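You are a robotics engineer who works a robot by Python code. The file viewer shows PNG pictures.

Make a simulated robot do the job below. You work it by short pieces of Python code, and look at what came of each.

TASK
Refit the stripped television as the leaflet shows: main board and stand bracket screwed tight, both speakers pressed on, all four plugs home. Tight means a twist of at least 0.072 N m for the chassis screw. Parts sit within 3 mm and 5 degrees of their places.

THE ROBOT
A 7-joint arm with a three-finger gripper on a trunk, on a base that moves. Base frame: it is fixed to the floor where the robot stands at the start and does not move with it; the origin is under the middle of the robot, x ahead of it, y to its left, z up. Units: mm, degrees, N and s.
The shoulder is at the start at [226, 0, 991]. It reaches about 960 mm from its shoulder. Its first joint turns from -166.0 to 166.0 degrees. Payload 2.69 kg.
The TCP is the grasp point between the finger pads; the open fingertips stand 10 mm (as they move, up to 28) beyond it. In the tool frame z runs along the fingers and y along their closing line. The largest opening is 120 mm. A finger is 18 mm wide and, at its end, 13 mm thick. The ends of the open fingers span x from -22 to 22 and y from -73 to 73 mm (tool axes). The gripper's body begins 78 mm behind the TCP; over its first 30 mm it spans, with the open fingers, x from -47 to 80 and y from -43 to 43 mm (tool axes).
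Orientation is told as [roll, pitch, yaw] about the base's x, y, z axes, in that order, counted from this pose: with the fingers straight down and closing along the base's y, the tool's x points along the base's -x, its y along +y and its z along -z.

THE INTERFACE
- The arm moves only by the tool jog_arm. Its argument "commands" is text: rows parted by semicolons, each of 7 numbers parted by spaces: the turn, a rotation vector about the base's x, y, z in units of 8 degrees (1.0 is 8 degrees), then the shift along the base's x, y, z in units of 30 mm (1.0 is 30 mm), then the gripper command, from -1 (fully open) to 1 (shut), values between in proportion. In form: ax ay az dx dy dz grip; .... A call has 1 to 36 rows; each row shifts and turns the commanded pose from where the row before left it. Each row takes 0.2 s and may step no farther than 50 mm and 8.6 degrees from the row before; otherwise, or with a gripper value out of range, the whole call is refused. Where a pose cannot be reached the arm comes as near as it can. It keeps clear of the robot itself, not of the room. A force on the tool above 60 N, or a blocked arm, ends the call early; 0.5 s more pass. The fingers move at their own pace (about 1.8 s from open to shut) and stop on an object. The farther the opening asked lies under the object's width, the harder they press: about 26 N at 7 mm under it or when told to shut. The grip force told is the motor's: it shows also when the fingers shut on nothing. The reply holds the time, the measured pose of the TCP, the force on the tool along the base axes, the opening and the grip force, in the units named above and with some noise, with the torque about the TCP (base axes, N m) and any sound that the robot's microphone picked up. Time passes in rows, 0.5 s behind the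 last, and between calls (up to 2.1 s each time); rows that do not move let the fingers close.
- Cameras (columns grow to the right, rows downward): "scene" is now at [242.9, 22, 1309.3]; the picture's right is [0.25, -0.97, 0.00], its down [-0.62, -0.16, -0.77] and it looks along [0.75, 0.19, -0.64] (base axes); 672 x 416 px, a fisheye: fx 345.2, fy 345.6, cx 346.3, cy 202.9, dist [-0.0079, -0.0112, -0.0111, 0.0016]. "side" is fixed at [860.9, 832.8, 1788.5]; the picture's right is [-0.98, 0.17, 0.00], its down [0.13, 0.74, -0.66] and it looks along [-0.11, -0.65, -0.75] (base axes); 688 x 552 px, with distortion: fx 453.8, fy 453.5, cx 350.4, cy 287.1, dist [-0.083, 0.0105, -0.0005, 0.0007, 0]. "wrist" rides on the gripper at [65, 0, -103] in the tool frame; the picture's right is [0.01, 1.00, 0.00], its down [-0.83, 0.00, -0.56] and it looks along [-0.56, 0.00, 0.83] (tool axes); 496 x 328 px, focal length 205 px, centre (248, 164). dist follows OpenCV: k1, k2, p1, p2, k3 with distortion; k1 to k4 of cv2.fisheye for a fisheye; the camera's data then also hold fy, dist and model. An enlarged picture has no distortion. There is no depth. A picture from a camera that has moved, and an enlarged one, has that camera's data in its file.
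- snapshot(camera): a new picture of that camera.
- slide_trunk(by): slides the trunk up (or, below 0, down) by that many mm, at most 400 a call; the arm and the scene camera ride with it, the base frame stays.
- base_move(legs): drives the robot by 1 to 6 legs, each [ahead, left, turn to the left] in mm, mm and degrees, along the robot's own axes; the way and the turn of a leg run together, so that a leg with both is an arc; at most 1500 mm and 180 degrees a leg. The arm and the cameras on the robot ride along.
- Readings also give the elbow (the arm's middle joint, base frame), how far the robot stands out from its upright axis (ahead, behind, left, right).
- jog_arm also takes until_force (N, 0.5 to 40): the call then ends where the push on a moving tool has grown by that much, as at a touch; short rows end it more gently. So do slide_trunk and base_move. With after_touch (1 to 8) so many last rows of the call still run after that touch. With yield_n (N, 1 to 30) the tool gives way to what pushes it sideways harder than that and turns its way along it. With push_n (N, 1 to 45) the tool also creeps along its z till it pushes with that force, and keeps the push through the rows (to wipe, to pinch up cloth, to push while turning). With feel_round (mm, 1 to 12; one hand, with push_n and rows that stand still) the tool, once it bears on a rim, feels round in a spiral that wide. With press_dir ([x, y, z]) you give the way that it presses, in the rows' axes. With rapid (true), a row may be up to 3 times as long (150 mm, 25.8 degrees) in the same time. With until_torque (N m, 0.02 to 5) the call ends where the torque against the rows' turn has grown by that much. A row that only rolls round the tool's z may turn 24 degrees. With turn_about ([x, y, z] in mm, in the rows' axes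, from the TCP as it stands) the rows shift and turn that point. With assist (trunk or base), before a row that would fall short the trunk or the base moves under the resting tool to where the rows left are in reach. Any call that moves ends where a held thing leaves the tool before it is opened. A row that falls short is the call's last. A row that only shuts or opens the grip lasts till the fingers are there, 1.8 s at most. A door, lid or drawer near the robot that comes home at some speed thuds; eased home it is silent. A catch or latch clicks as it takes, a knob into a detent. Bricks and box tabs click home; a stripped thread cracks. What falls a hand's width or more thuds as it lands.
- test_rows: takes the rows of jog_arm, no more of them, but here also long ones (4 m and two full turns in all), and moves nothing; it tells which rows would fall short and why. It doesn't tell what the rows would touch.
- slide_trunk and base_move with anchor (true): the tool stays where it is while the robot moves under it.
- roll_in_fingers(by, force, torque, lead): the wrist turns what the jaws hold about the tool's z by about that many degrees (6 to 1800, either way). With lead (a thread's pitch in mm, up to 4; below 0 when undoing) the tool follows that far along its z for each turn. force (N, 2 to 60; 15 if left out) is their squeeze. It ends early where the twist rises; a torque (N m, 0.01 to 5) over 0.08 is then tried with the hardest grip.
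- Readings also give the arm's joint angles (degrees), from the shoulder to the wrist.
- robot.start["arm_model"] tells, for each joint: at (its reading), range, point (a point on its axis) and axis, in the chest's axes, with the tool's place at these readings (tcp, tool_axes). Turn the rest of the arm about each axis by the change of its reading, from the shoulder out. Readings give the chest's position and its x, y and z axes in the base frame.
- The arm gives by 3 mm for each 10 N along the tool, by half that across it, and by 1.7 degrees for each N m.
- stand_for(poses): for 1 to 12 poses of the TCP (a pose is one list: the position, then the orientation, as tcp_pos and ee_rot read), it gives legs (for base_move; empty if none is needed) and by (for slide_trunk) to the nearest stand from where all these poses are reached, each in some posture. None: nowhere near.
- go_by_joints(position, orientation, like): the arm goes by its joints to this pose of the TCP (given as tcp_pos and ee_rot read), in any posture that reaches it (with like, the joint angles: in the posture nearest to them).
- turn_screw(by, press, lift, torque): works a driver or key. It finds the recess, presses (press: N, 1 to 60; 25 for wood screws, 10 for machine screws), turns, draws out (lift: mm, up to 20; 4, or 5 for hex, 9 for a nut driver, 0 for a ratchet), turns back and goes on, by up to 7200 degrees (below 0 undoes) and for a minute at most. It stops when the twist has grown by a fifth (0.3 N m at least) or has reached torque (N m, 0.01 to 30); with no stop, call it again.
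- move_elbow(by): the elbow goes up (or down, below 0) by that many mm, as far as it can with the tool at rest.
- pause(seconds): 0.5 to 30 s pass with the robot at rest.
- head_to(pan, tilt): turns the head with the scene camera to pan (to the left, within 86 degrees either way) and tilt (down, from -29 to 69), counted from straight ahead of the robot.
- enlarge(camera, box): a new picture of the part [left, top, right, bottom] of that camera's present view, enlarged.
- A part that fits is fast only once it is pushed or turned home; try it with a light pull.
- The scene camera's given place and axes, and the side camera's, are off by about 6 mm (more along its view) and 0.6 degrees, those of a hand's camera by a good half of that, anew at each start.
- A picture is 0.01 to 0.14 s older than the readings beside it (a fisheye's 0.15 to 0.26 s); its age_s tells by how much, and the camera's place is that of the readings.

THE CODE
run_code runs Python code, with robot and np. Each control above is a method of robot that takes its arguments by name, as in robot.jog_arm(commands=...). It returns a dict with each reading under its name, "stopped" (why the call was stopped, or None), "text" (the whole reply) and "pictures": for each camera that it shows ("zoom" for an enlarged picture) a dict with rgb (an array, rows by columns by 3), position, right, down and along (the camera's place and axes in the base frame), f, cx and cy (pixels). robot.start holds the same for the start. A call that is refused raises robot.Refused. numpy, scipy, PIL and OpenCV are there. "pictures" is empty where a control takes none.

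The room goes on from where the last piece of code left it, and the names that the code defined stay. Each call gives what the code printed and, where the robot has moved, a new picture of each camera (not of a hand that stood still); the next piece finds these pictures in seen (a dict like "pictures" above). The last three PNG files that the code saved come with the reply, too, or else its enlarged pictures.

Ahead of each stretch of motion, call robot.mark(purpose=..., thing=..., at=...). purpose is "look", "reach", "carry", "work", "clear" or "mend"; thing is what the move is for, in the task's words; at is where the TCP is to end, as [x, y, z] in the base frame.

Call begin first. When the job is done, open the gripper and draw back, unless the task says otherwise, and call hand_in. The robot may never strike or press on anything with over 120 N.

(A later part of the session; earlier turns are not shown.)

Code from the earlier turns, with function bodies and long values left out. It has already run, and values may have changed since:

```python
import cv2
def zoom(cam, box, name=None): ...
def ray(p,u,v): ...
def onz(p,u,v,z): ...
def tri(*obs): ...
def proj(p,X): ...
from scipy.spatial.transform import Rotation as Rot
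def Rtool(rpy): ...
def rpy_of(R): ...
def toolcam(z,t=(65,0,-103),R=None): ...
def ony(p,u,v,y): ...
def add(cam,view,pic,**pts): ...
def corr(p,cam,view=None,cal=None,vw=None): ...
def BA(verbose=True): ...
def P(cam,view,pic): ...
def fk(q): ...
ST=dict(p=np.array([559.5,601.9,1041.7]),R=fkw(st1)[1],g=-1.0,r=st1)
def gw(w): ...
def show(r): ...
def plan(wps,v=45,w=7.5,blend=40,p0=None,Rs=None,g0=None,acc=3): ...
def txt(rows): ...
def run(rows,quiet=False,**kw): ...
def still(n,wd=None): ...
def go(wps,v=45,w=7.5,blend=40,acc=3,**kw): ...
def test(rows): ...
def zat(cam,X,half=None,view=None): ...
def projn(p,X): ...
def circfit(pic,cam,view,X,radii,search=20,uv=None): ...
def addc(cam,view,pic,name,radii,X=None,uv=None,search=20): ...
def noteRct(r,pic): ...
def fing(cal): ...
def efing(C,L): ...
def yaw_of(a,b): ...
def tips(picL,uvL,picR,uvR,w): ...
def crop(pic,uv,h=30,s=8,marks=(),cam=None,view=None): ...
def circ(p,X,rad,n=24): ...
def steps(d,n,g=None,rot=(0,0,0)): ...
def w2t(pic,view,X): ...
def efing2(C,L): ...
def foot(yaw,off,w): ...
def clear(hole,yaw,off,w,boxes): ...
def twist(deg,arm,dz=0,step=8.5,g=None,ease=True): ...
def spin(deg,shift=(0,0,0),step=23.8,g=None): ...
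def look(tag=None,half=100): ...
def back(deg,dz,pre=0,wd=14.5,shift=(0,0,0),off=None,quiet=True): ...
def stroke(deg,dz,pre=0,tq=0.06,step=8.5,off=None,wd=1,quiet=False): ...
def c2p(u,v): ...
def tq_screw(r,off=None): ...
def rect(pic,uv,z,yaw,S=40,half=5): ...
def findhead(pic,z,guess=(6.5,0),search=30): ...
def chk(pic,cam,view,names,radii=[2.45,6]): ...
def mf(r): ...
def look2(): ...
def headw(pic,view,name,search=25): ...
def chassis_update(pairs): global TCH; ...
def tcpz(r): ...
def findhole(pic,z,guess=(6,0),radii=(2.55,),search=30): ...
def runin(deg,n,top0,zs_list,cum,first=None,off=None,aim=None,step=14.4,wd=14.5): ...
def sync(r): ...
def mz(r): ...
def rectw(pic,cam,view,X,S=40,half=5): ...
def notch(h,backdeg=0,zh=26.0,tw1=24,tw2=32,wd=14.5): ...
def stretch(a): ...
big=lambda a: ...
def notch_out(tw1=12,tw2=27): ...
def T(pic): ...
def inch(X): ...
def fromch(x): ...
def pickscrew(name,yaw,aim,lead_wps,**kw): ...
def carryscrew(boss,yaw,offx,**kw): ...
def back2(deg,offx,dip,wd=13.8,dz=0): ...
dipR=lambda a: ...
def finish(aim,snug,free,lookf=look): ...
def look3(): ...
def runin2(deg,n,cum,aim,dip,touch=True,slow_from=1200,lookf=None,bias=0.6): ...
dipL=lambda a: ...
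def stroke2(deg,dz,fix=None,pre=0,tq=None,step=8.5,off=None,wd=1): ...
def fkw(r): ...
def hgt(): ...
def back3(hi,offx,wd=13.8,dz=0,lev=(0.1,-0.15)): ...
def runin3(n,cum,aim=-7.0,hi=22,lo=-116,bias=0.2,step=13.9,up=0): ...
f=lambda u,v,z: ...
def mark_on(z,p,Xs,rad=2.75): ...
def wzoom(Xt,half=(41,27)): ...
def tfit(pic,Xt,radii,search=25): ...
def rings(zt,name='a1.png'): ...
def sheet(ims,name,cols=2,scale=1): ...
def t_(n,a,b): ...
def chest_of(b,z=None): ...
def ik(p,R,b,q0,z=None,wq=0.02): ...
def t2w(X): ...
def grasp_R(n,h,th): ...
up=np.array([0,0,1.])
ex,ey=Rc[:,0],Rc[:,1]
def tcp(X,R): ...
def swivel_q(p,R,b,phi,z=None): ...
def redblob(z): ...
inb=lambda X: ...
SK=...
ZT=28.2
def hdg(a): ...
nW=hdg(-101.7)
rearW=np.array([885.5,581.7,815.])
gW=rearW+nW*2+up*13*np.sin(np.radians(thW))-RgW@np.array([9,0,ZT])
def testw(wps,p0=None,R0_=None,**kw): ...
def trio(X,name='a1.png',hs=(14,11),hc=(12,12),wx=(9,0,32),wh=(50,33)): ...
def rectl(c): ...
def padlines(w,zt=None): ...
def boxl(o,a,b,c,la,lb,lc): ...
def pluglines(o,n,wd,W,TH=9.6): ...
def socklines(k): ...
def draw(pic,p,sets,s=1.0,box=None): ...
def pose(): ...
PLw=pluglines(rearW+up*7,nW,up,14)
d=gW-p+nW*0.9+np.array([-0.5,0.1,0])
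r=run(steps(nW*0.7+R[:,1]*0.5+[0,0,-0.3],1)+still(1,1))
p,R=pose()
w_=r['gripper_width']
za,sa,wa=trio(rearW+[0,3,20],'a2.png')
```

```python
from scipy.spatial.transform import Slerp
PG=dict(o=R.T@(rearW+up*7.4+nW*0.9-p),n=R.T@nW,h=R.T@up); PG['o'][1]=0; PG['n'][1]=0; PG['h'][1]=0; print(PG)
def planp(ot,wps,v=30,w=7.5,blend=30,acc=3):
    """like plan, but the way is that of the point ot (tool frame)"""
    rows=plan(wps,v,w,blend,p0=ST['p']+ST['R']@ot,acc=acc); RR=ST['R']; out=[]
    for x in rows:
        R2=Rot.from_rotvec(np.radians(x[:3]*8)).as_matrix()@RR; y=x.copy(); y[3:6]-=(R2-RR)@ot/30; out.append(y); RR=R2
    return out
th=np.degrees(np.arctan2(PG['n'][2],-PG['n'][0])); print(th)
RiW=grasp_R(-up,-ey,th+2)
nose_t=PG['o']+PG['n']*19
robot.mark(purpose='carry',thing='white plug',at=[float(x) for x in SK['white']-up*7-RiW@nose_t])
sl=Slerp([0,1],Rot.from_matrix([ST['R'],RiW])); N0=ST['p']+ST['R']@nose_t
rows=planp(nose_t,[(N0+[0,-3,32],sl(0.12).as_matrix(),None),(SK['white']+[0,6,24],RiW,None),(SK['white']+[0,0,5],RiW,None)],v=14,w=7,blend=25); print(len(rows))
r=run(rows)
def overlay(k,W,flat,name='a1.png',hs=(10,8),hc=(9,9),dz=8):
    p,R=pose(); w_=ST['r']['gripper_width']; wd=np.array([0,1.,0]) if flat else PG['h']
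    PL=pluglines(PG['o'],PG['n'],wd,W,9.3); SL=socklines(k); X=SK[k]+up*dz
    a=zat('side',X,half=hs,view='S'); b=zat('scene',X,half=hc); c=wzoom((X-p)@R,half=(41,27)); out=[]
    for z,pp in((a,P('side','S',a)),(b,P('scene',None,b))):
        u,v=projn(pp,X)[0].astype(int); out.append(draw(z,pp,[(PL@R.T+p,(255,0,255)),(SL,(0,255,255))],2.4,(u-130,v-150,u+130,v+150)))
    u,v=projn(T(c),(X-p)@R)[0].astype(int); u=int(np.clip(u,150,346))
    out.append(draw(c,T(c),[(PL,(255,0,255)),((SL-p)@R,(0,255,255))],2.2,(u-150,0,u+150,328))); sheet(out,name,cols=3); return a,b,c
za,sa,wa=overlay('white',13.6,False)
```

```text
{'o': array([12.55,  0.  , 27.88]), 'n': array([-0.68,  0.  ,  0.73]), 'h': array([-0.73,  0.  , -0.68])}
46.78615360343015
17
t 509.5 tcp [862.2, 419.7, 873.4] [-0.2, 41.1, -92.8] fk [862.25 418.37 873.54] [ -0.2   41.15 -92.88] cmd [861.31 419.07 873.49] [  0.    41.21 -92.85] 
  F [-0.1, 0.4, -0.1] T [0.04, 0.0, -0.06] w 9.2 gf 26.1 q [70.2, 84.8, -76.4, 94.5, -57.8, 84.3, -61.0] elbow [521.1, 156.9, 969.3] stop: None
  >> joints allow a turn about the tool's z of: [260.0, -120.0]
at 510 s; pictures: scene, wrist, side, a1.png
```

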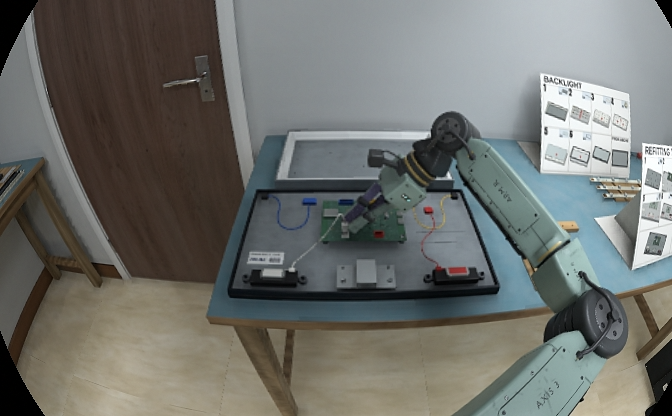

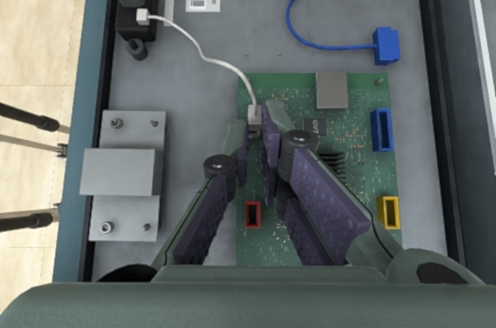

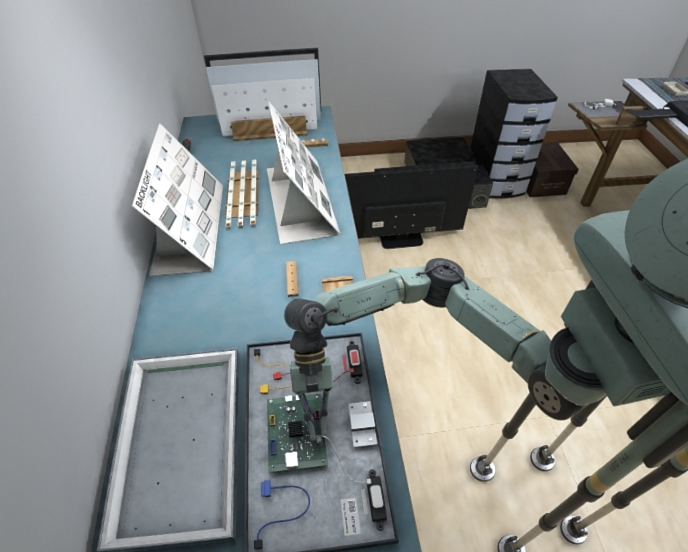

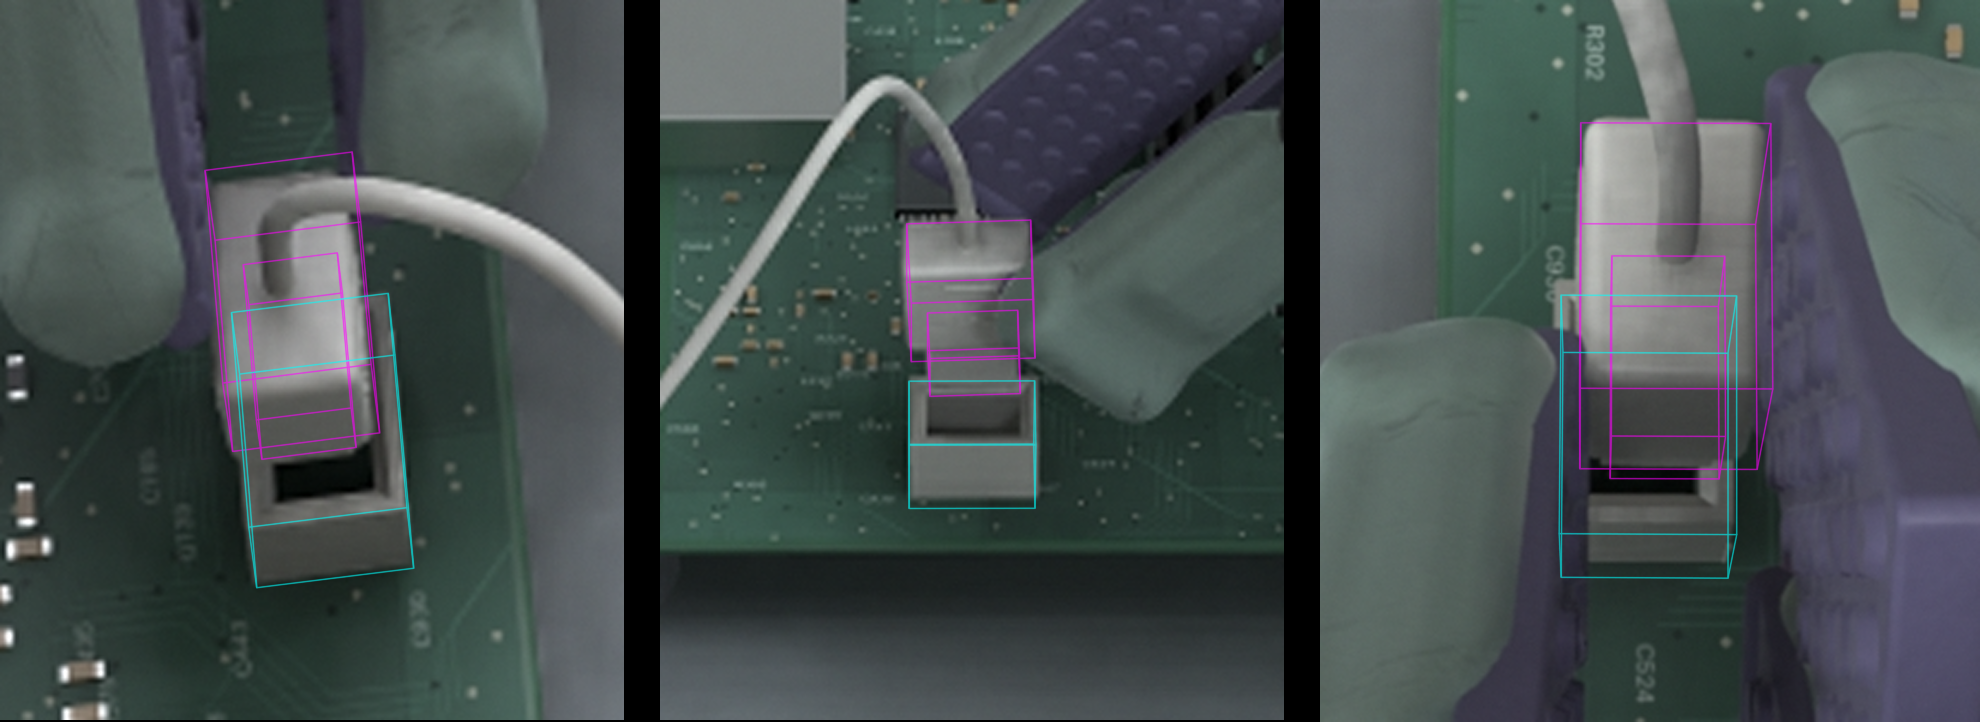

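```python
p,R=pose(); print(p+R@nose_t-SK['white'])
robot.mark(purpose='work',thing='white plug',at=[float(x) for x in SK['white']-up*7-RiW@nose_t])
r=run(steps([-1.3,-0.2,-2],1)+steps([0,0,-15],12),until_force=8)
p,R=pose(); print(p+R@nose_t-SK['white'],'front corner',p+R@[-22,5,ZT])
za,sa,wa=overlay('white',13.6,False)
```

```text
[ 0.78 -0.35  4.96]
t 512.0 tcp [860.8, 418.0, 865.7] [0.1, 41.3, -92.7] fk [861.19 418.69 865.75] [  0.21  41.27 -92.6 ] cmd [860.01 418.87 856.49] [  0.    41.21 -92.85] 
  F [0.4, 0.4, 0.7] T [-0.01, -0.01, 0.0] w 9.2 gf 26.3 q [70.6, 84.0, -76.9, 95.1, -58.5, 83.7, -61.4] elbow [518.9, 154.9, 960.1] stop: stopped in row 10: the force on the tool changed by as much as was asked; the commanded pose now lies on the row's line, as far along as the tool got
  >> joints allow a turn about the tool's z of: [260.0, -120.0]
  >> stopped in row 10: the force on the tool changed by as much as was asked; the commanded pose now lies on the row's line, as far along as the tool got
[-0.21 -0.55 -2.72] front corner [866.24 420.31 830.04]
at 512 s; pictures: scene, wrist, side, a1.png
```

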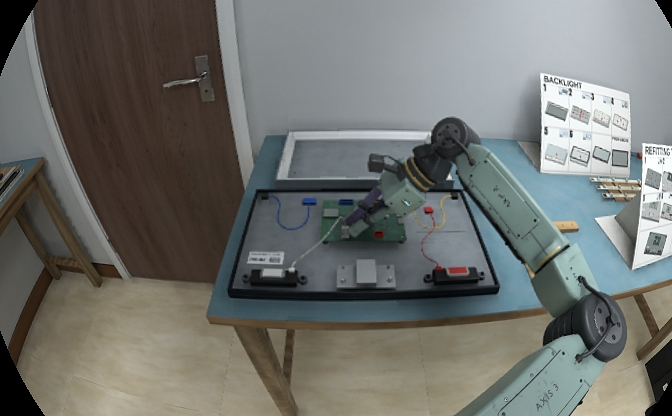

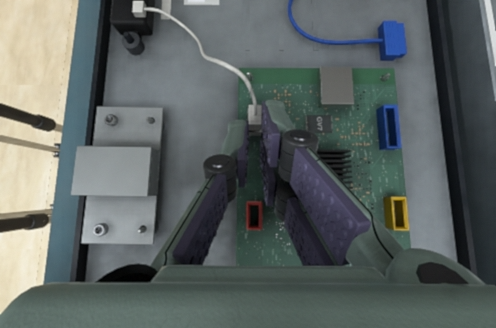

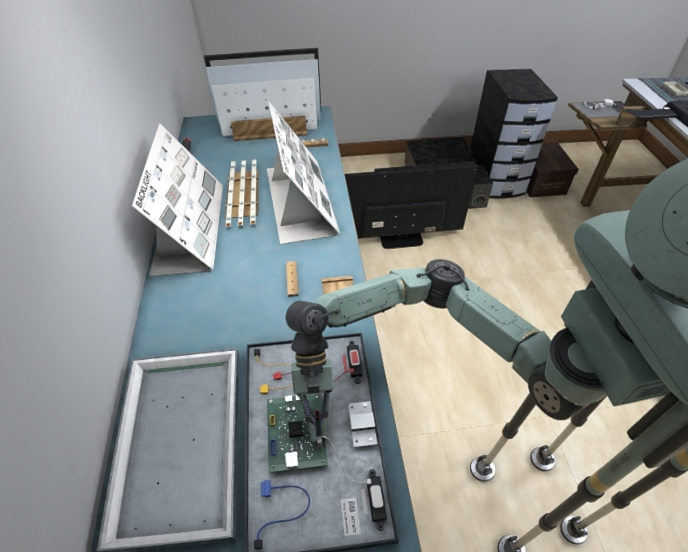

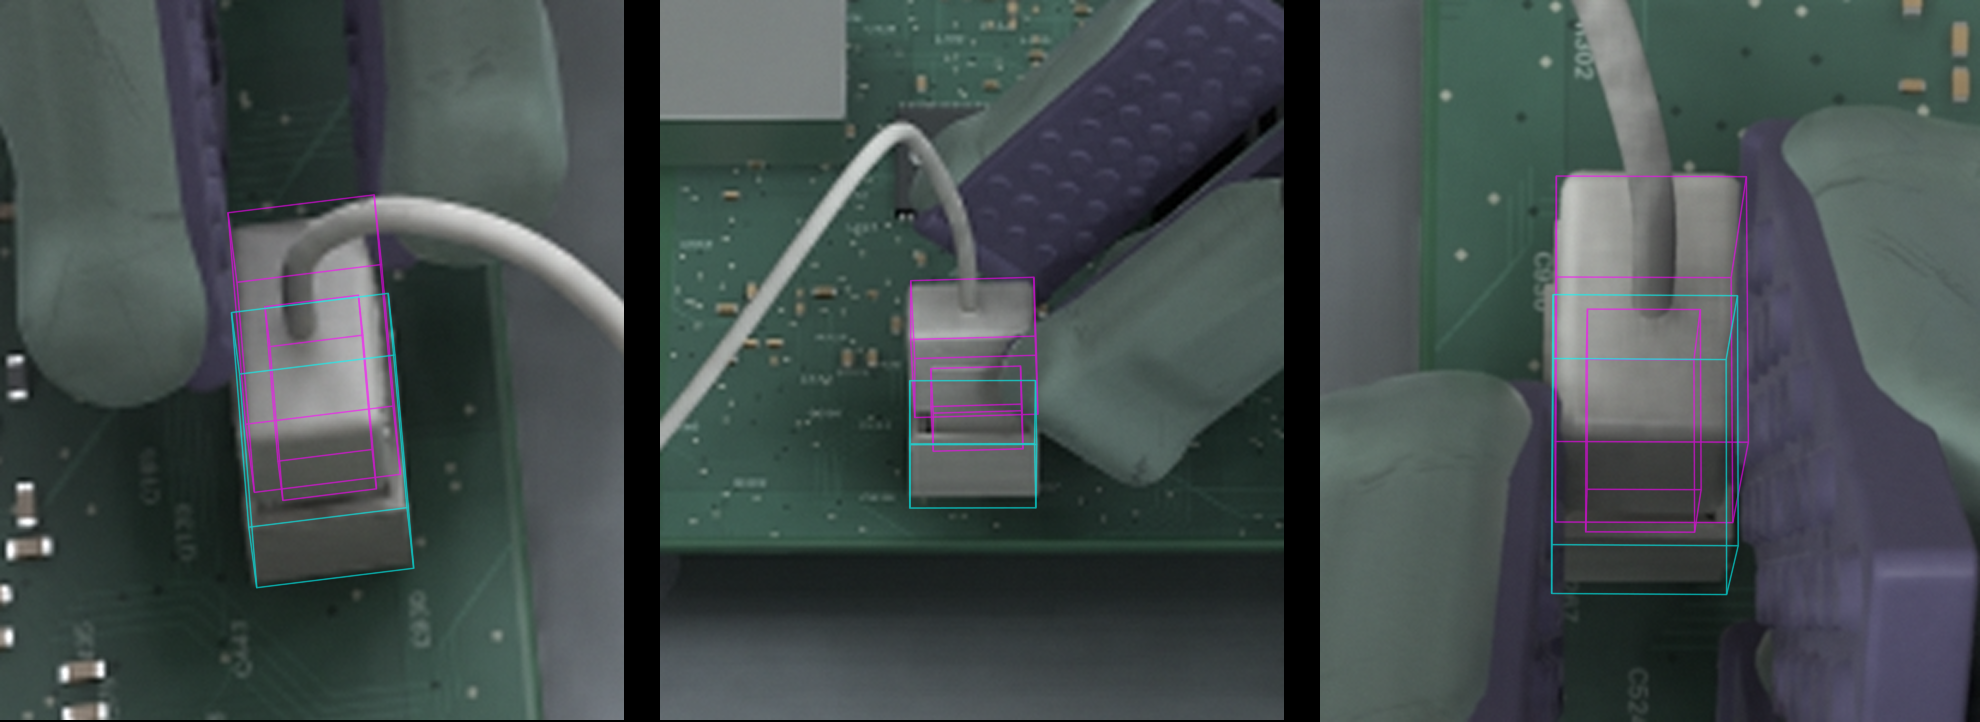

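```python
r=run(steps([0,0.6,0],1)+steps([0,0,-3],4)+still(3))
p,R=pose(); print(p+R@nose_t-SK['white'],'front corner',p+R@[-22,5,ZT])
za,sa,wa=overlay('white',13.6,False)
```

```text
t 513.6 tcp [860.7, 417.8, 865.5] [0.4, 41.7, -92.7] fk [861.09 418.57 865.09] [  0.36  41.59 -92.51] cmd [861.09 419.12 862.74] [  0.15  41.28 -92.65] 
  F [0.6, 0.6, 6.5] T [0.18, -0.02, -0.03] w 9.2 gf 26.1 q [70.7, 83.7, -76.9, 95.1, -58.5, 83.6, -61.6] elbow [516.5, 156.9, 957.8] stop: None
  >> mean force: [1.1, 0.22, 6.95]
  >> joints allow a turn about the tool's z of: [260.0, -120.0]
[-0.16 -0.5  -3.07] front corner [866.26 420.38 829.55]
at 514 s; pictures: scene, wrist, side, a1.png
```

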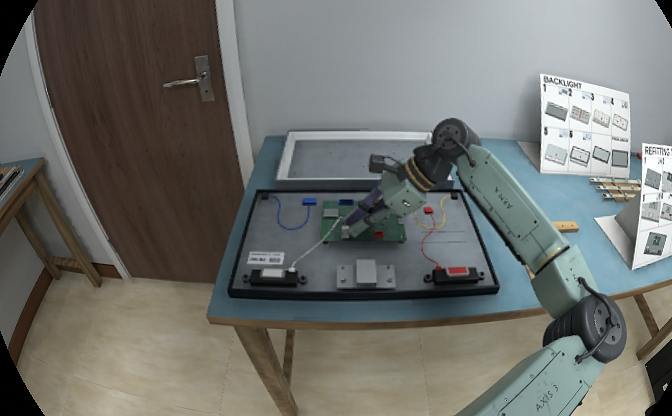

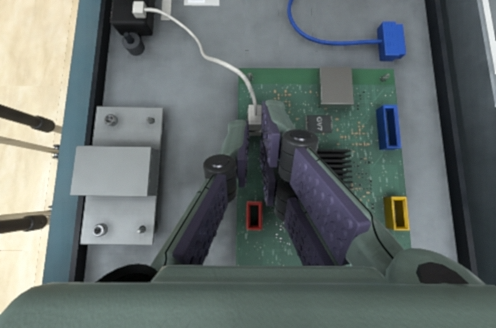

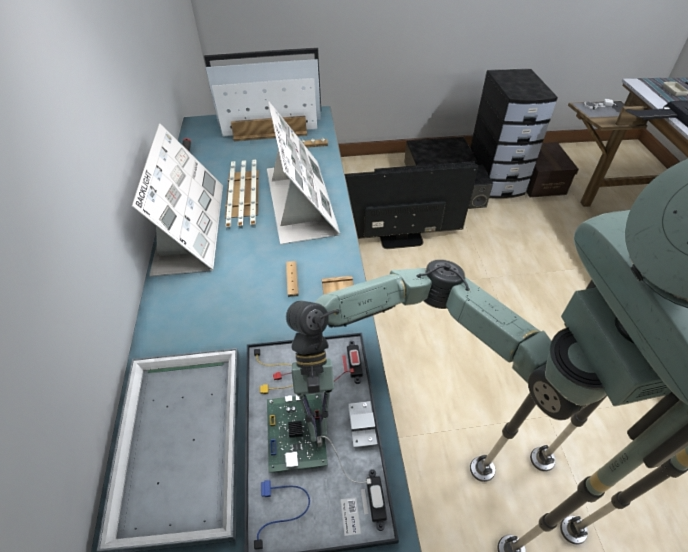

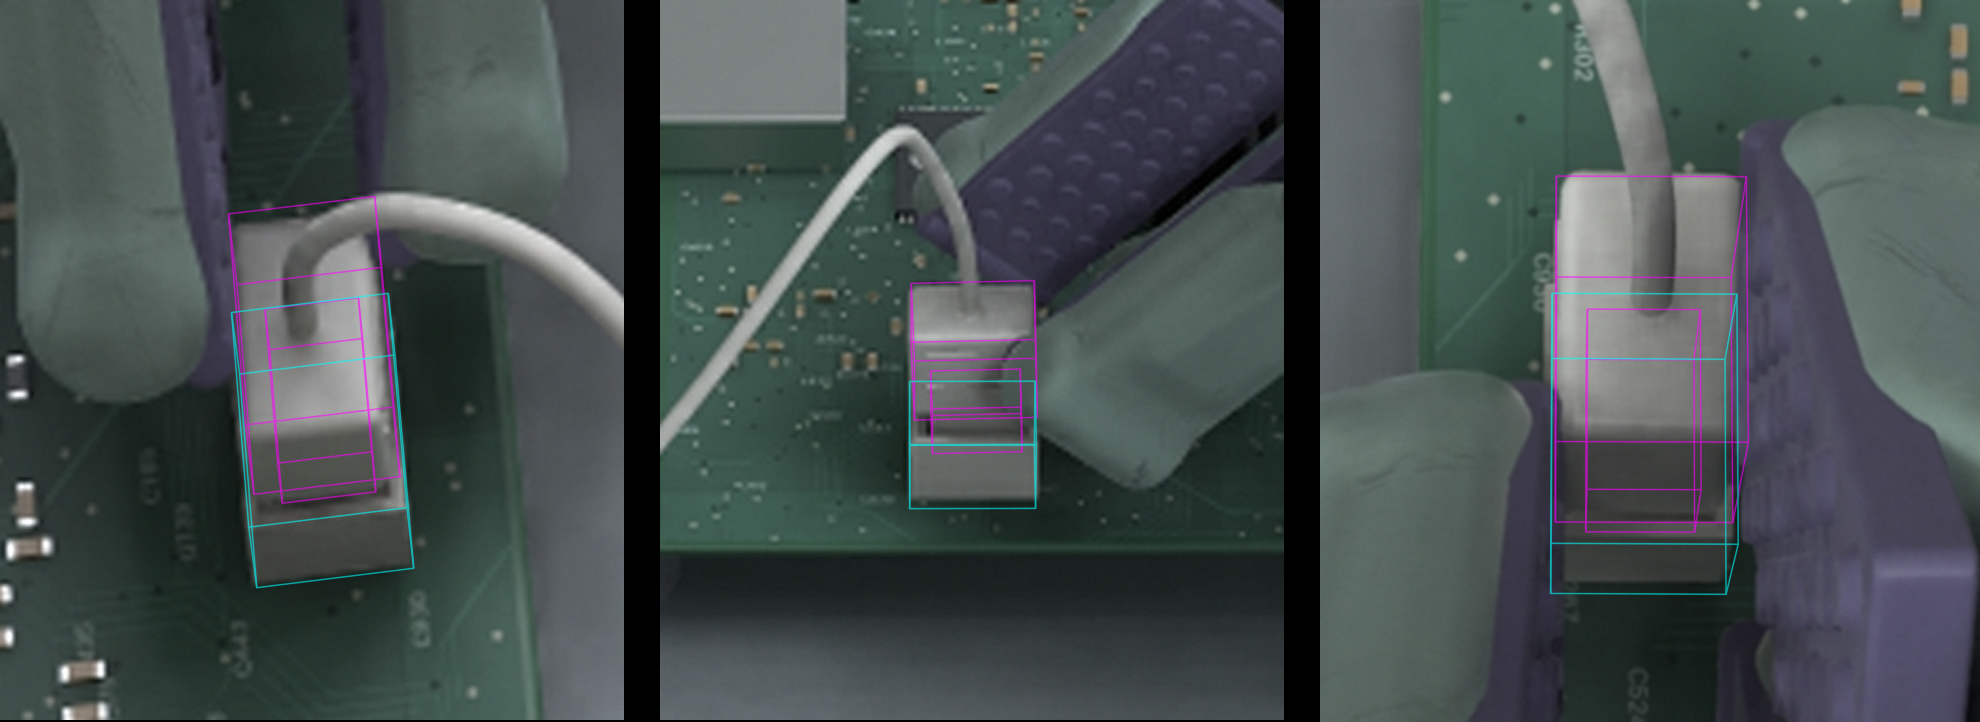

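```python
r=run(steps([0.1,0.9,-2.5],4)+still(3))
p,R=pose(); print(p+R@nose_t-SK['white'],'front corner',p+R@[-22,5,ZT])
za,sa,wa=overlay('white',13.6,False)
```

```text
t 515.1 tcp [861.5, 419.5, 863.8] [0.4, 41.6, -92.7] fk [861.28 418.55 863.87] [  0.34  41.61 -92.59] cmd [861.19 420.02 860.24] [  0.15  41.28 -92.65] 
  F [-0.3, -1.0, 7.6] T [0.14, -0.04, 0.0] w 9.2 gf 26.0 q [70.7, 83.6, -77.0, 95.1, -58.6, 83.5, -61.6] elbow [516.6, 156.2, 959.8] stop: None
  >> mean force: [0.32, -1.28, 7.57]
  >> joints allow a turn about the tool's z of: [270.0, -120.0]
[ 0.22 -0.03 -4.45] front corner [866.63 420.85 828.18]
at 515 s; pictures: scene, wrist, side, a1.png
```

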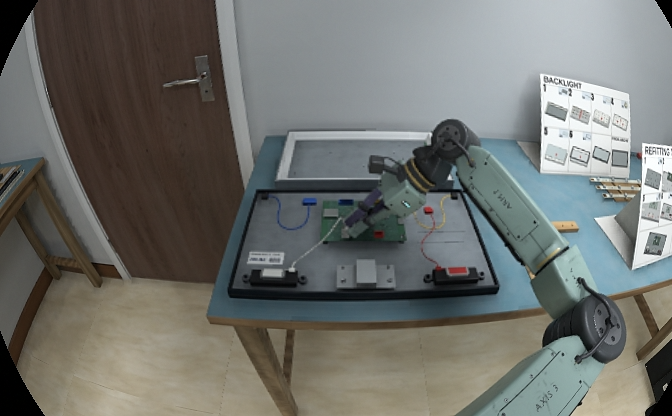

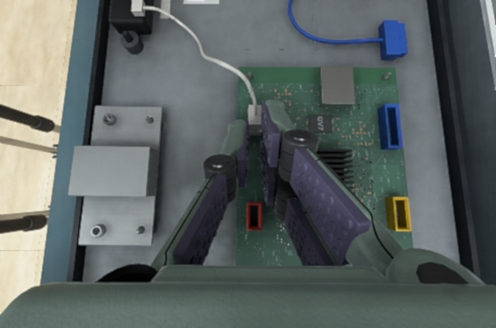

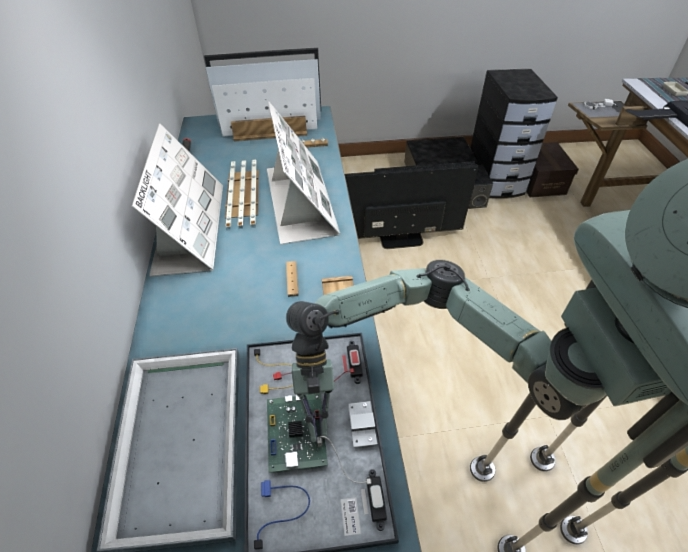

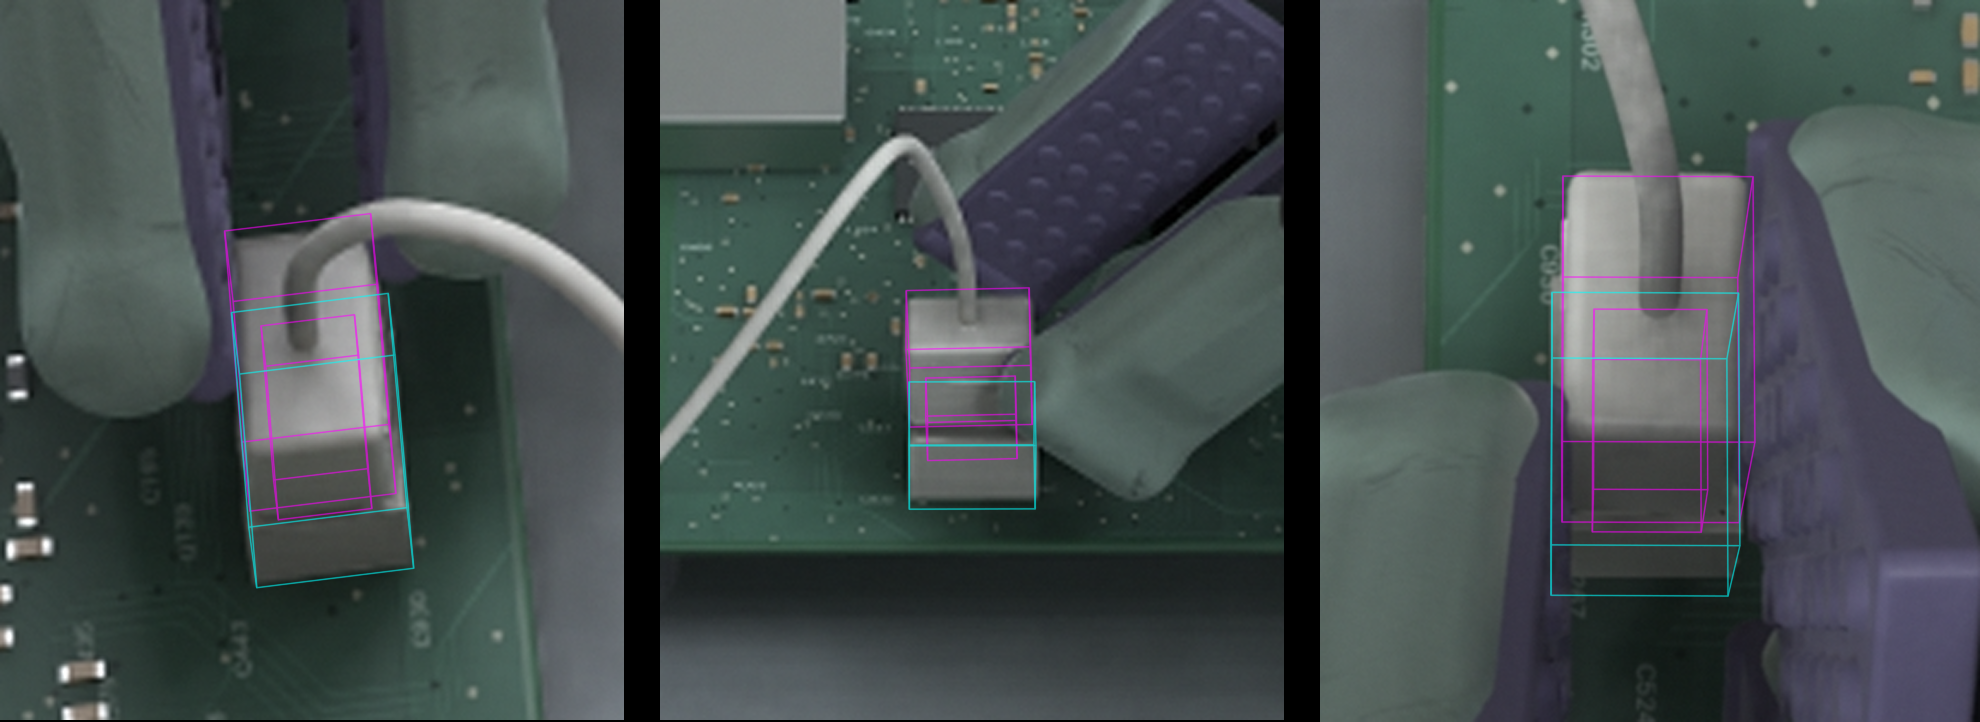

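```python
gp_t=np.array([7,0,26.])
def about(pt_t,rotv,d,n,g=None):
    rows=[]; RR=ST['R']
    for k in range(n):
        R2=Rot.from_rotvec(np.radians(np.array(rotv,float)/n)).as_matrix()@RR; rows.append(np.r_[np.array(rotv)/n/8,(np.array(d)/n-(R2-RR)@pt_t)/30,ST['g'] if g is None else gw(g)]); RR=R2
    return rows
r=run(about(gp_t,-ex*4,[0,-0.2,-3.2],5)+still(3))
p,R=pose(); print('grip pt over socket',(p+R@gp_t-SK['white']),'front corner',p+R@[-22,5,ZT])
za,sa,wa=overlay('white',13.6,False)
```

```text
t 516.8 tcp [861.2, 420.7, 863.8] [0.0, 37.8, -93.0] fk [861.2  419.48 865.07] [  0.17  37.69 -92.95] cmd [861.25 420.91 858.56] [  0.14  37.28 -92.66] 
  F [0.0, -1.2, 9.8] T [0.27, -0.01, 0.01] w 9.2 gf 25.5 q [70.0, 85.8, -77.6, 96.0, -60.3, 83.6, -59.6] elbow [518.2, 158.5, 971.8] stop: None
  >> mean force: [-0.43, -1.24, 10.17]
  >> joints allow a turn about the tool's z of: [260.0, -120.0]
  >> heard: snap
grip pt over socket [-0.3  -4.92 11.62] front corner [866.23 419.45 828.93]
at 517 s; pictures: scene, wrist, side, a1.png
```

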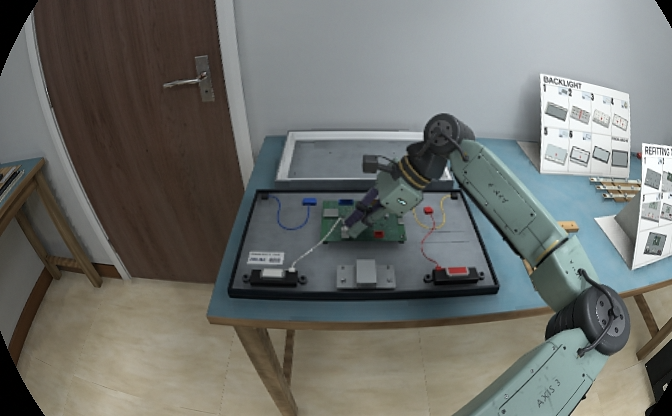

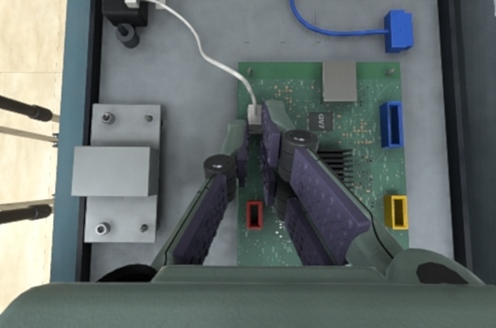

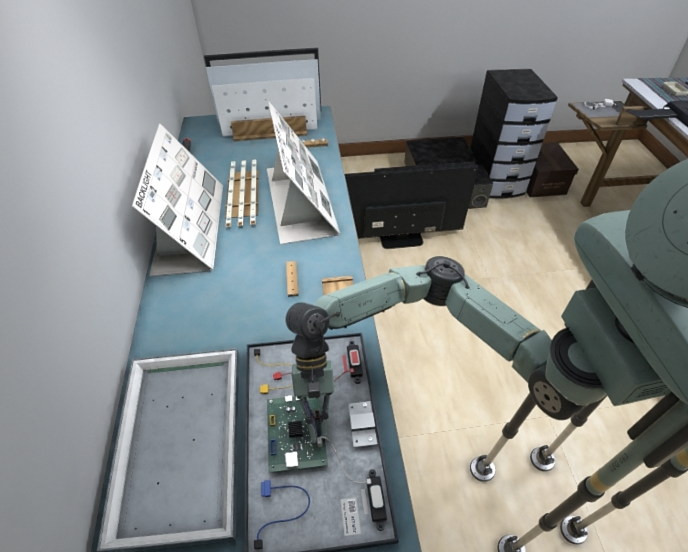

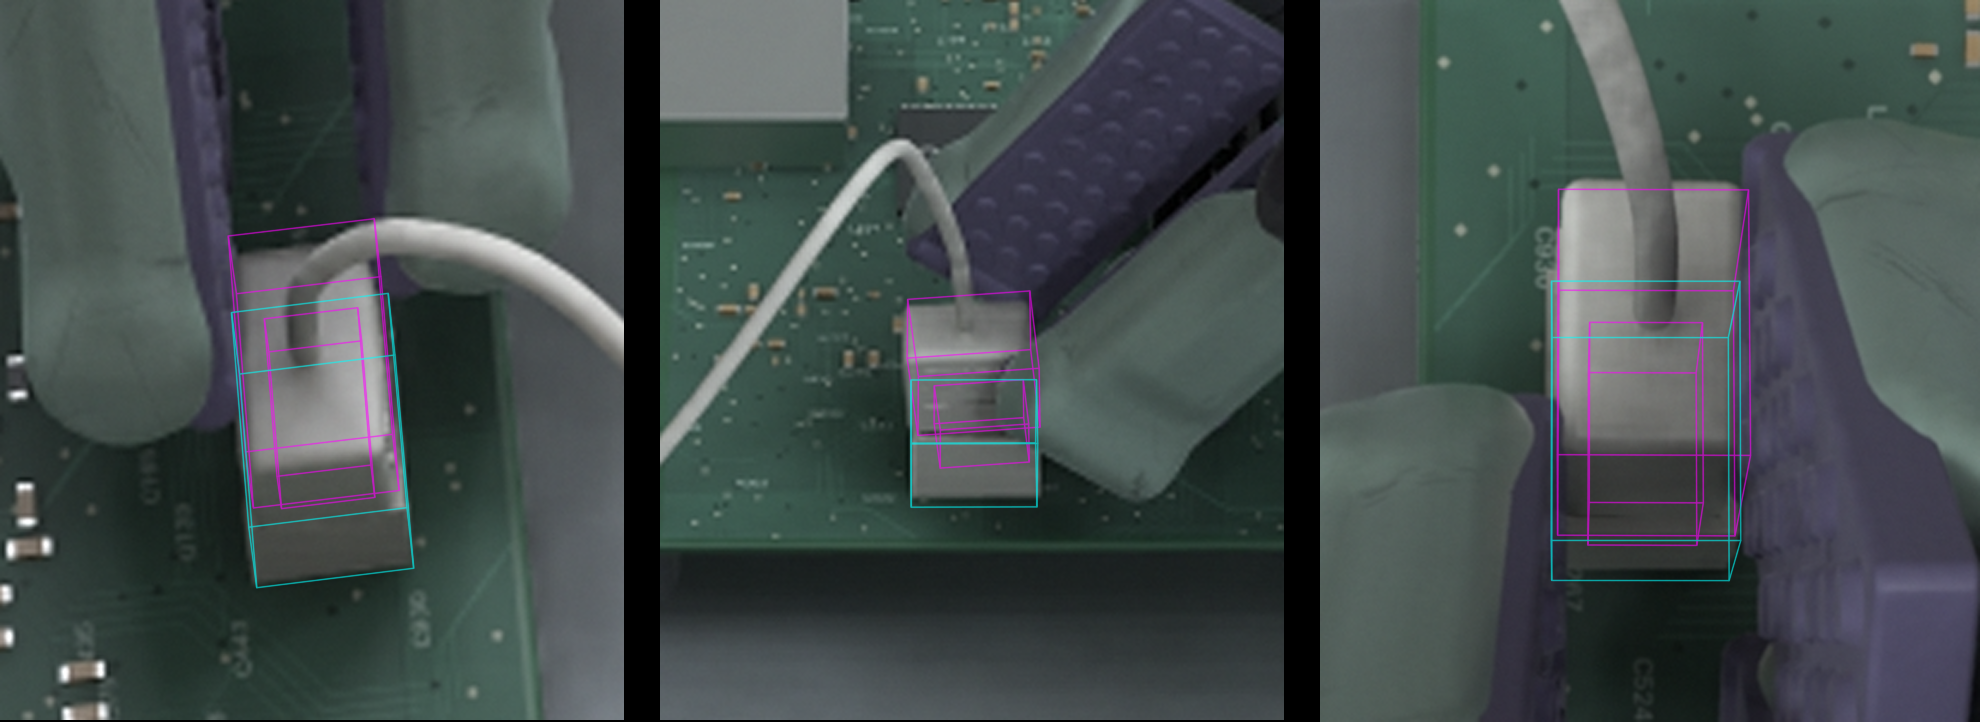

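```python
r=run(about(gp_t,ex*3,[0,-0.4,-0.3],3)+still(2))
p,R=pose(); print('grip pt over socket',(p+R@gp_t-SK['white']),'front corner',p+R@[-22,5,ZT])
r=run(steps([0,-0.9,5.2],4)+still(3))
p,R=pose(); print('grip pt over socket',(p+R@gp_t-SK['white']),'front corner',p+R@[-22,5,ZT])
def plain(k,name='a1.png'):
    X=SK[k]+up*4; a=zat('side',X,half=(10,8),view='S'); b=zat('scene',X,half=(9,9)); p,R=pose(); c=wzoom((X-p)@R)
    sheet([crop(a,projn(P('side','S',a),X)[0],h=150,s=2),crop(b,projn(P('scene',None,b),X)[0],h=100,s=3),c],name,cols=3); return a,b,c
_=plain('white')
```

```text
t 517.9 tcp [861.1, 418.6, 863.4] [0.7, 39.5, -92.6] fk [860.87 418.13 864.02] [  0.65  39.69 -92.64] cmd [861.21 419.68 857.13] [  0.15  40.28 -92.65] 
  F [0.0, -1.8, 12.7] T [-0.18, -0.07, 0.04] w 9.2 gf 25.8 q [70.6, 84.5, -77.3, 95.8, -59.7, 83.3, -60.7] elbow [520.0, 157.9, 963.4] stop: None
  >> mean force: [-0.52, -0.31, 12.53]
  >> joints allow a turn about the tool's z of: [260.0, -120.0]
grip pt over socket [-0.41 -5.99 11.46] front corner [866.31 419.01 828.13]
t 519.4 tcp [861.3, 418.6, 863.6] [0.2, 39.7, -92.9] fk [860.48 418.35 864.28] [  0.13  39.54 -92.9 ] cmd [861.21 418.78 862.33] [  0.15  40.28 -92.65] 
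  F [0.3, 2.7, 2.8] T [-0.15, -0.03, 0.0] w 9.2 gf 25.6 q [70.5, 84.7, -77.3, 95.7, -59.5, 83.6, -60.5] elbow [521.5, 156.7, 964.7] stop: None
  >> mean force: [0.4, 1.71, 2.23]
  >> joints allow a turn about the tool's z of: [260.0, -120.0]
grip pt over socket [-0.74 -5.82 11.71] front corner [865.85 419.19 828.34]
at 519 s; pictures: scene, wrist, side, a1.png
```

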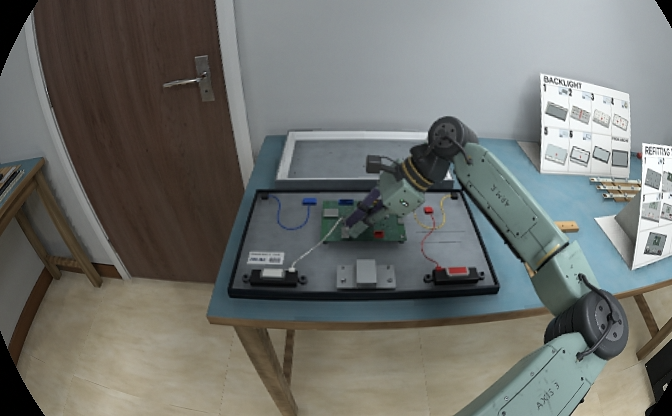

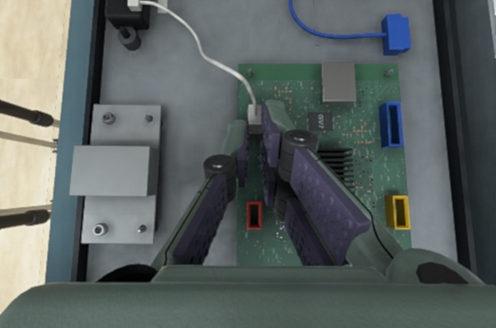

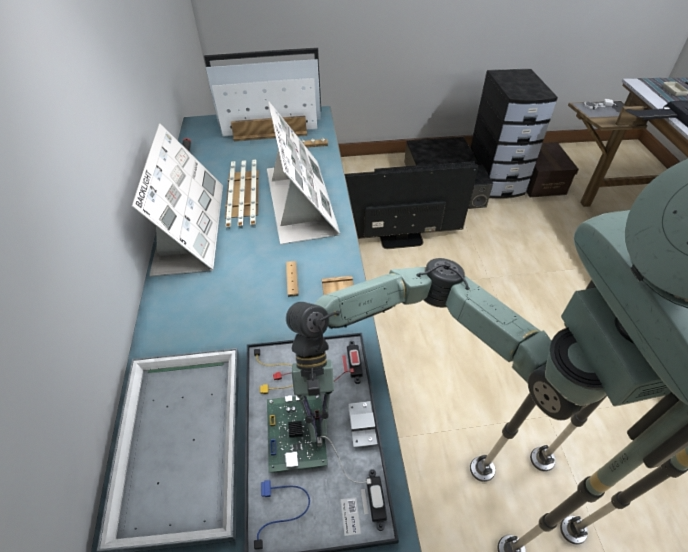

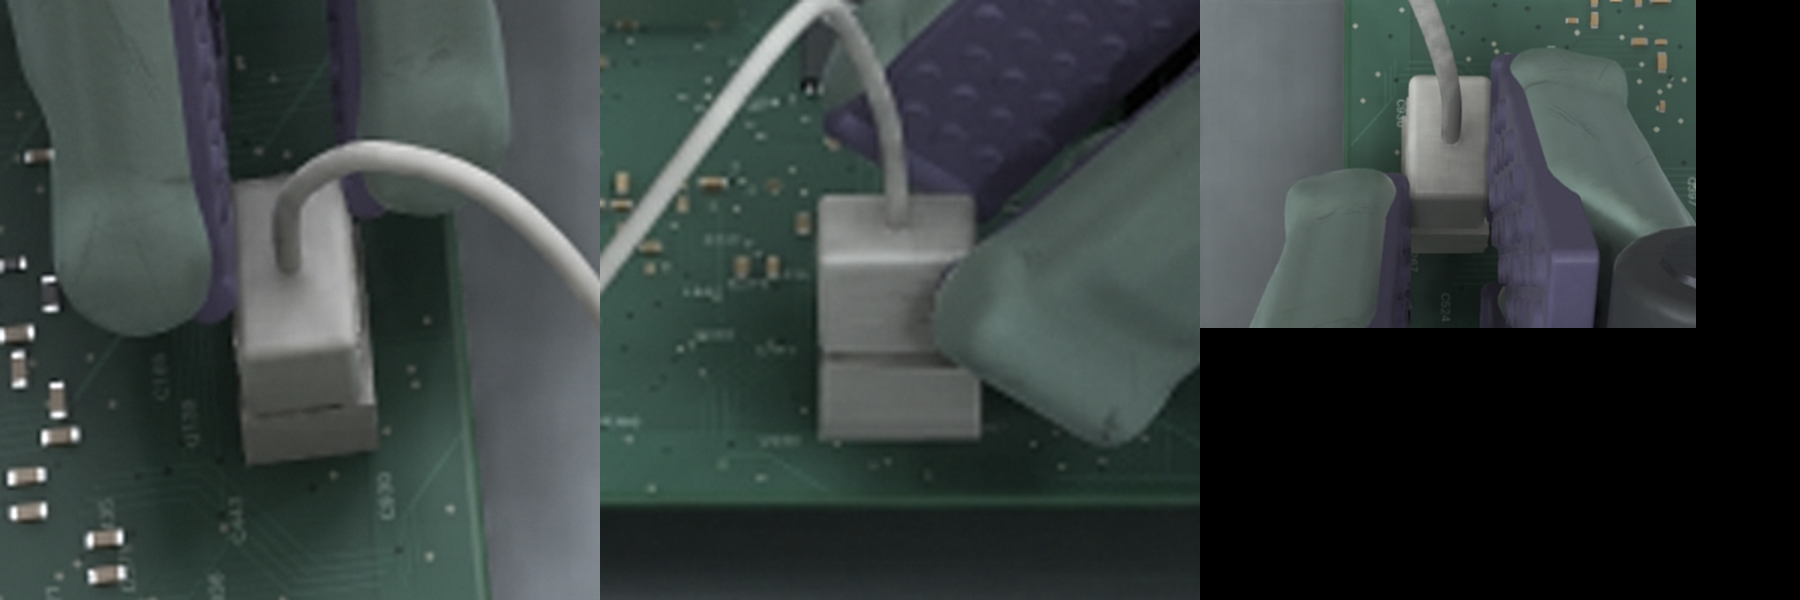

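```python
Xr=fromch([195,-148,-5])
zr=zat('side',Xr,half=(14,11),view='S'); sr=zat('scene',Xr,half=(12,12)); sheet([zr,sr],'a1.png')
```

```text
at 519 s; pictures: a1.png
```

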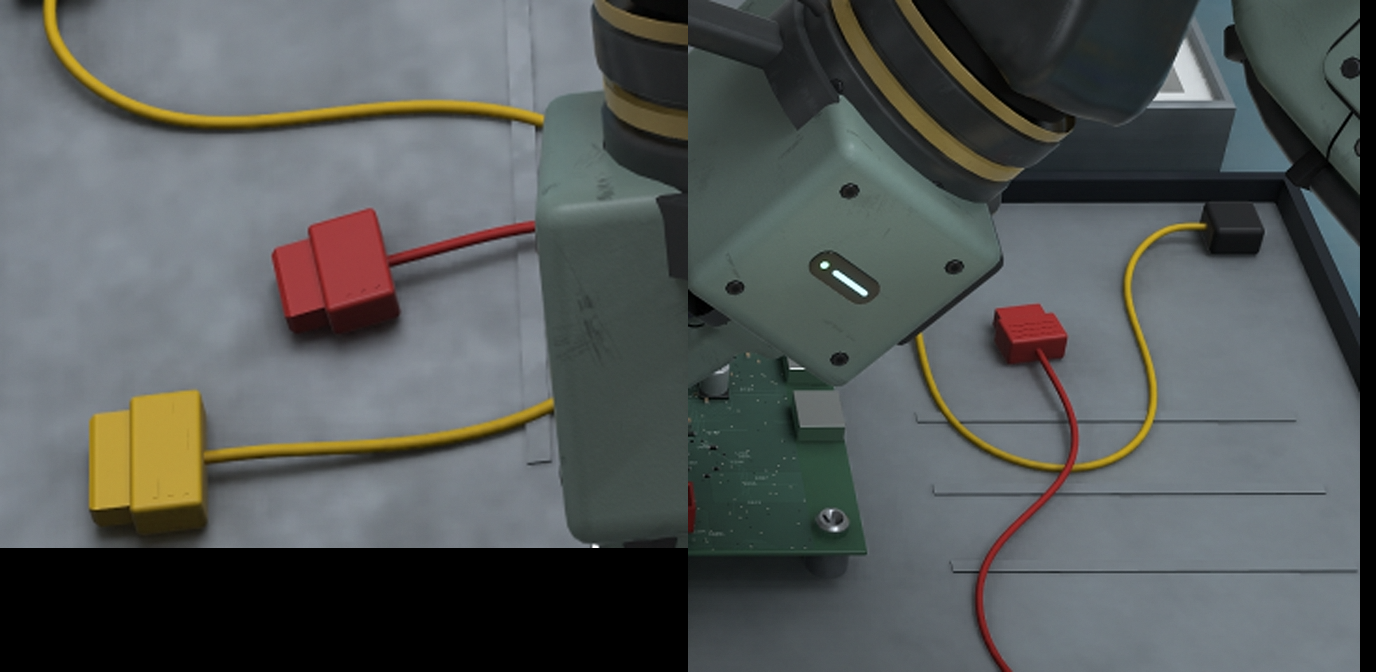

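```python
pz=P('side','S',zr); c=[onz(pz,u,v,824.2) for u,v in((308,226),(373,207.5),(396,292),(330,311))]; print(c)
nR=c[0]+c[3]-c[1]-c[2]; wR=c[2]+c[3]-c[0]-c[1]; aR=(np.degrees(np.arctan2(nR[1],nR[0]))+np.degrees(np.arctan2(wR[1],wR[0]))-90)/2; print(aR,np.linalg.norm(nR)/2,np.linalg.norm(wR)/2)
nR=hdg(aR); rearR=np.mean(c,0)*[1,1,0]-nR*6+[0,0,815]; thR=25.5
def gpose(rear,n,th,s0=2.5):
    R=grasp_R(n,up,th); return rear+n*s0+up*(13*np.sin(np.radians(th))+0.3)-R@np.array([9,0,ZT+0.7]),R
gR,RgR=gpose(rearR,nR,thR); preR=gR+up*12-nR*2
b=[139,483,0.3]; q0=np.array(ST['r']['joint angles'])
pA=ST['p']-ST['R'][:,2]*40+[0,-20,55]; qA,e,_=ik(pA,ST['R'],b,q0); print(pA,qA.round(0),e)
pB=preR+[-15,0,75]
qB,e,_=ik(pB,RgR,b,[78,103,-92,108,80,-60,35]); print(pB,qB.round(0),e)
cz,A=chest_of(b)
for u in np.linspace(0,1,7):
    pp,RR,o=fk(qA+(qB-qA)*u); print((cz+A@pp).round(0),(A@RR[:,2]).round(2))
def plugR(al,psi,th):
    n=hdg(psi)*np.cos(np.radians(al))-up*np.sin(np.radians(al)); h=hdg(psi)*np.sin(np.radians(al))+up*np.cos(np.radians(al)); return grasp_R(n,h,th)
ot=np.array([11.8,0,28.9]); q=qB
for X,al,psi in((rearR+up*5,0,aR),([925,262,850],15,aR+5),([895,280,868],45,50),([885,305,872],58,80),([872,340,876],70,110),([864,365,876],80,145),([859,381,872],86,177),([859,381,849],86,177)):
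    R_=plugR(al,psi,thR); q,e,pts=ik(np.array(X)-R_@ot,R_,b,q); print(q.round(0),round(e,1),pts[[3,5]].round(0).tolist())
```

```text
[array([945.11, 250.26, 824.2 ]), array([933.72, 248.55, 824.2 ]), array([931.07, 265.85, 824.2 ]), array([942.52, 267.58, 824.2 ])]
8.587734717593605 11.546868114297332 17.51173463669315
[859.91 372.95 947.84] [ 71.  91. -71.  87. -53.  93. -63.] 0.0031147607396938078
[913.4  256.59 937.86] [ 79. 104. -79.  96. 100. -74.  12.] 0.008997974992751555
[860. 373. 948.] [ 0.03  0.65 -0.76]
[ 911.  440. 1064.] [ 0.28  0.91 -0.3 ]
[ 969.  421. 1175.] [0.55 0.82 0.15]
[1030.  341. 1212.] [0.84 0.46 0.29]
[1060.  258. 1151.] [1.   0.1  0.02]
[1024.  228. 1033.] [ 0.87 -0.05 -0.49]
[913. 257. 938.] [ 0.43  0.06 -0.9 ]
[ 77.  98. -87.  97.  93. -67.  13.] 0.0 [[482.0, 146.0, 1044.0], [830.0, 242.0, 1064.0]]
[ 67. 103. -87.  83. 102. -84.   4.] 0.0 [[538.0, 177.0, 1074.0], [889.0, 253.0, 1112.0]]
[  50.  108.  -96.   73.  100. -107.  -28.] 0.0 [[615.0, 246.0, 1101.0], [959.0, 356.0, 1113.0]]
[  49.  113.  -98.   91.   91. -106.  -43.] 0.0 [[612.0, 256.0, 1125.0], [911.0, 455.0, 1089.0]]
[  53.  118.  -98.  115.   78. -100.  -51.] 0.0 [[588.0, 251.0, 1155.0], [806.0, 522.0, 1056.0]]
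[ 68. 121. -97. 139.  53. -83. -62.] 0.0 [[516.0, 210.0, 1173.0], [682.0, 492.0, 1020.0]]
[ 91. 116. -99. 147.  26. -48. -80.] 0.0 [[396.0, 159.0, 1146.0], [623.0, 393.0, 992.0]]
[  89.  113. -103.  147.   21.  -51.  -80.] 0.0 [[405.0, 149.0, 1123.0], [623.0, 393.0, 969.0]]
at 519 s; pictures: none, as the robot has not moved
```

```python
robot.mark(purpose='clear',thing='white plug',at=[float(x) for x in pA])
p1=ST['p']+[0,0,1.5]
r=run(still(1,17)+plan([(p1-ST['R'][:,2]*28,None,25),(pA,None,25)],v=22,blend=25,g0=gw(17)))
a=zat('side',SK['white'],half=(10,8),view='S'); b_=zat('scene',SK['white'],half=(9,9))
sheet([crop(a,projn(P('side','S',a),SK['white'])[0],h=120,s=3),crop(b_,projn(P('scene',None,b_),SK['white'])[0],h=72,s=5)],'a1.png')
```

```text
t 521.9 tcp [858.7, 374.1, 949.1] [0.3, 40.0, -92.9] fk [859.31 372.03 948.56] [  0.32  39.99 -92.86] cmd [859.91 372.95 947.84] [  0.15  40.28 -92.65] 
  F [0.0, 0.5, 0.7] T [-0.02, -0.02, 0.01] w 25.1 gf 0.1 q [70.7, 90.7, -70.4, 87.6, -53.1, 92.5, -62.3] elbow [518.1, 156.5, 1007.4] stop: None
  >> joints allow a turn about the tool's z of: [160.0, -120.0]
at 522 s; pictures: scene, wrist, side, a1.png
```

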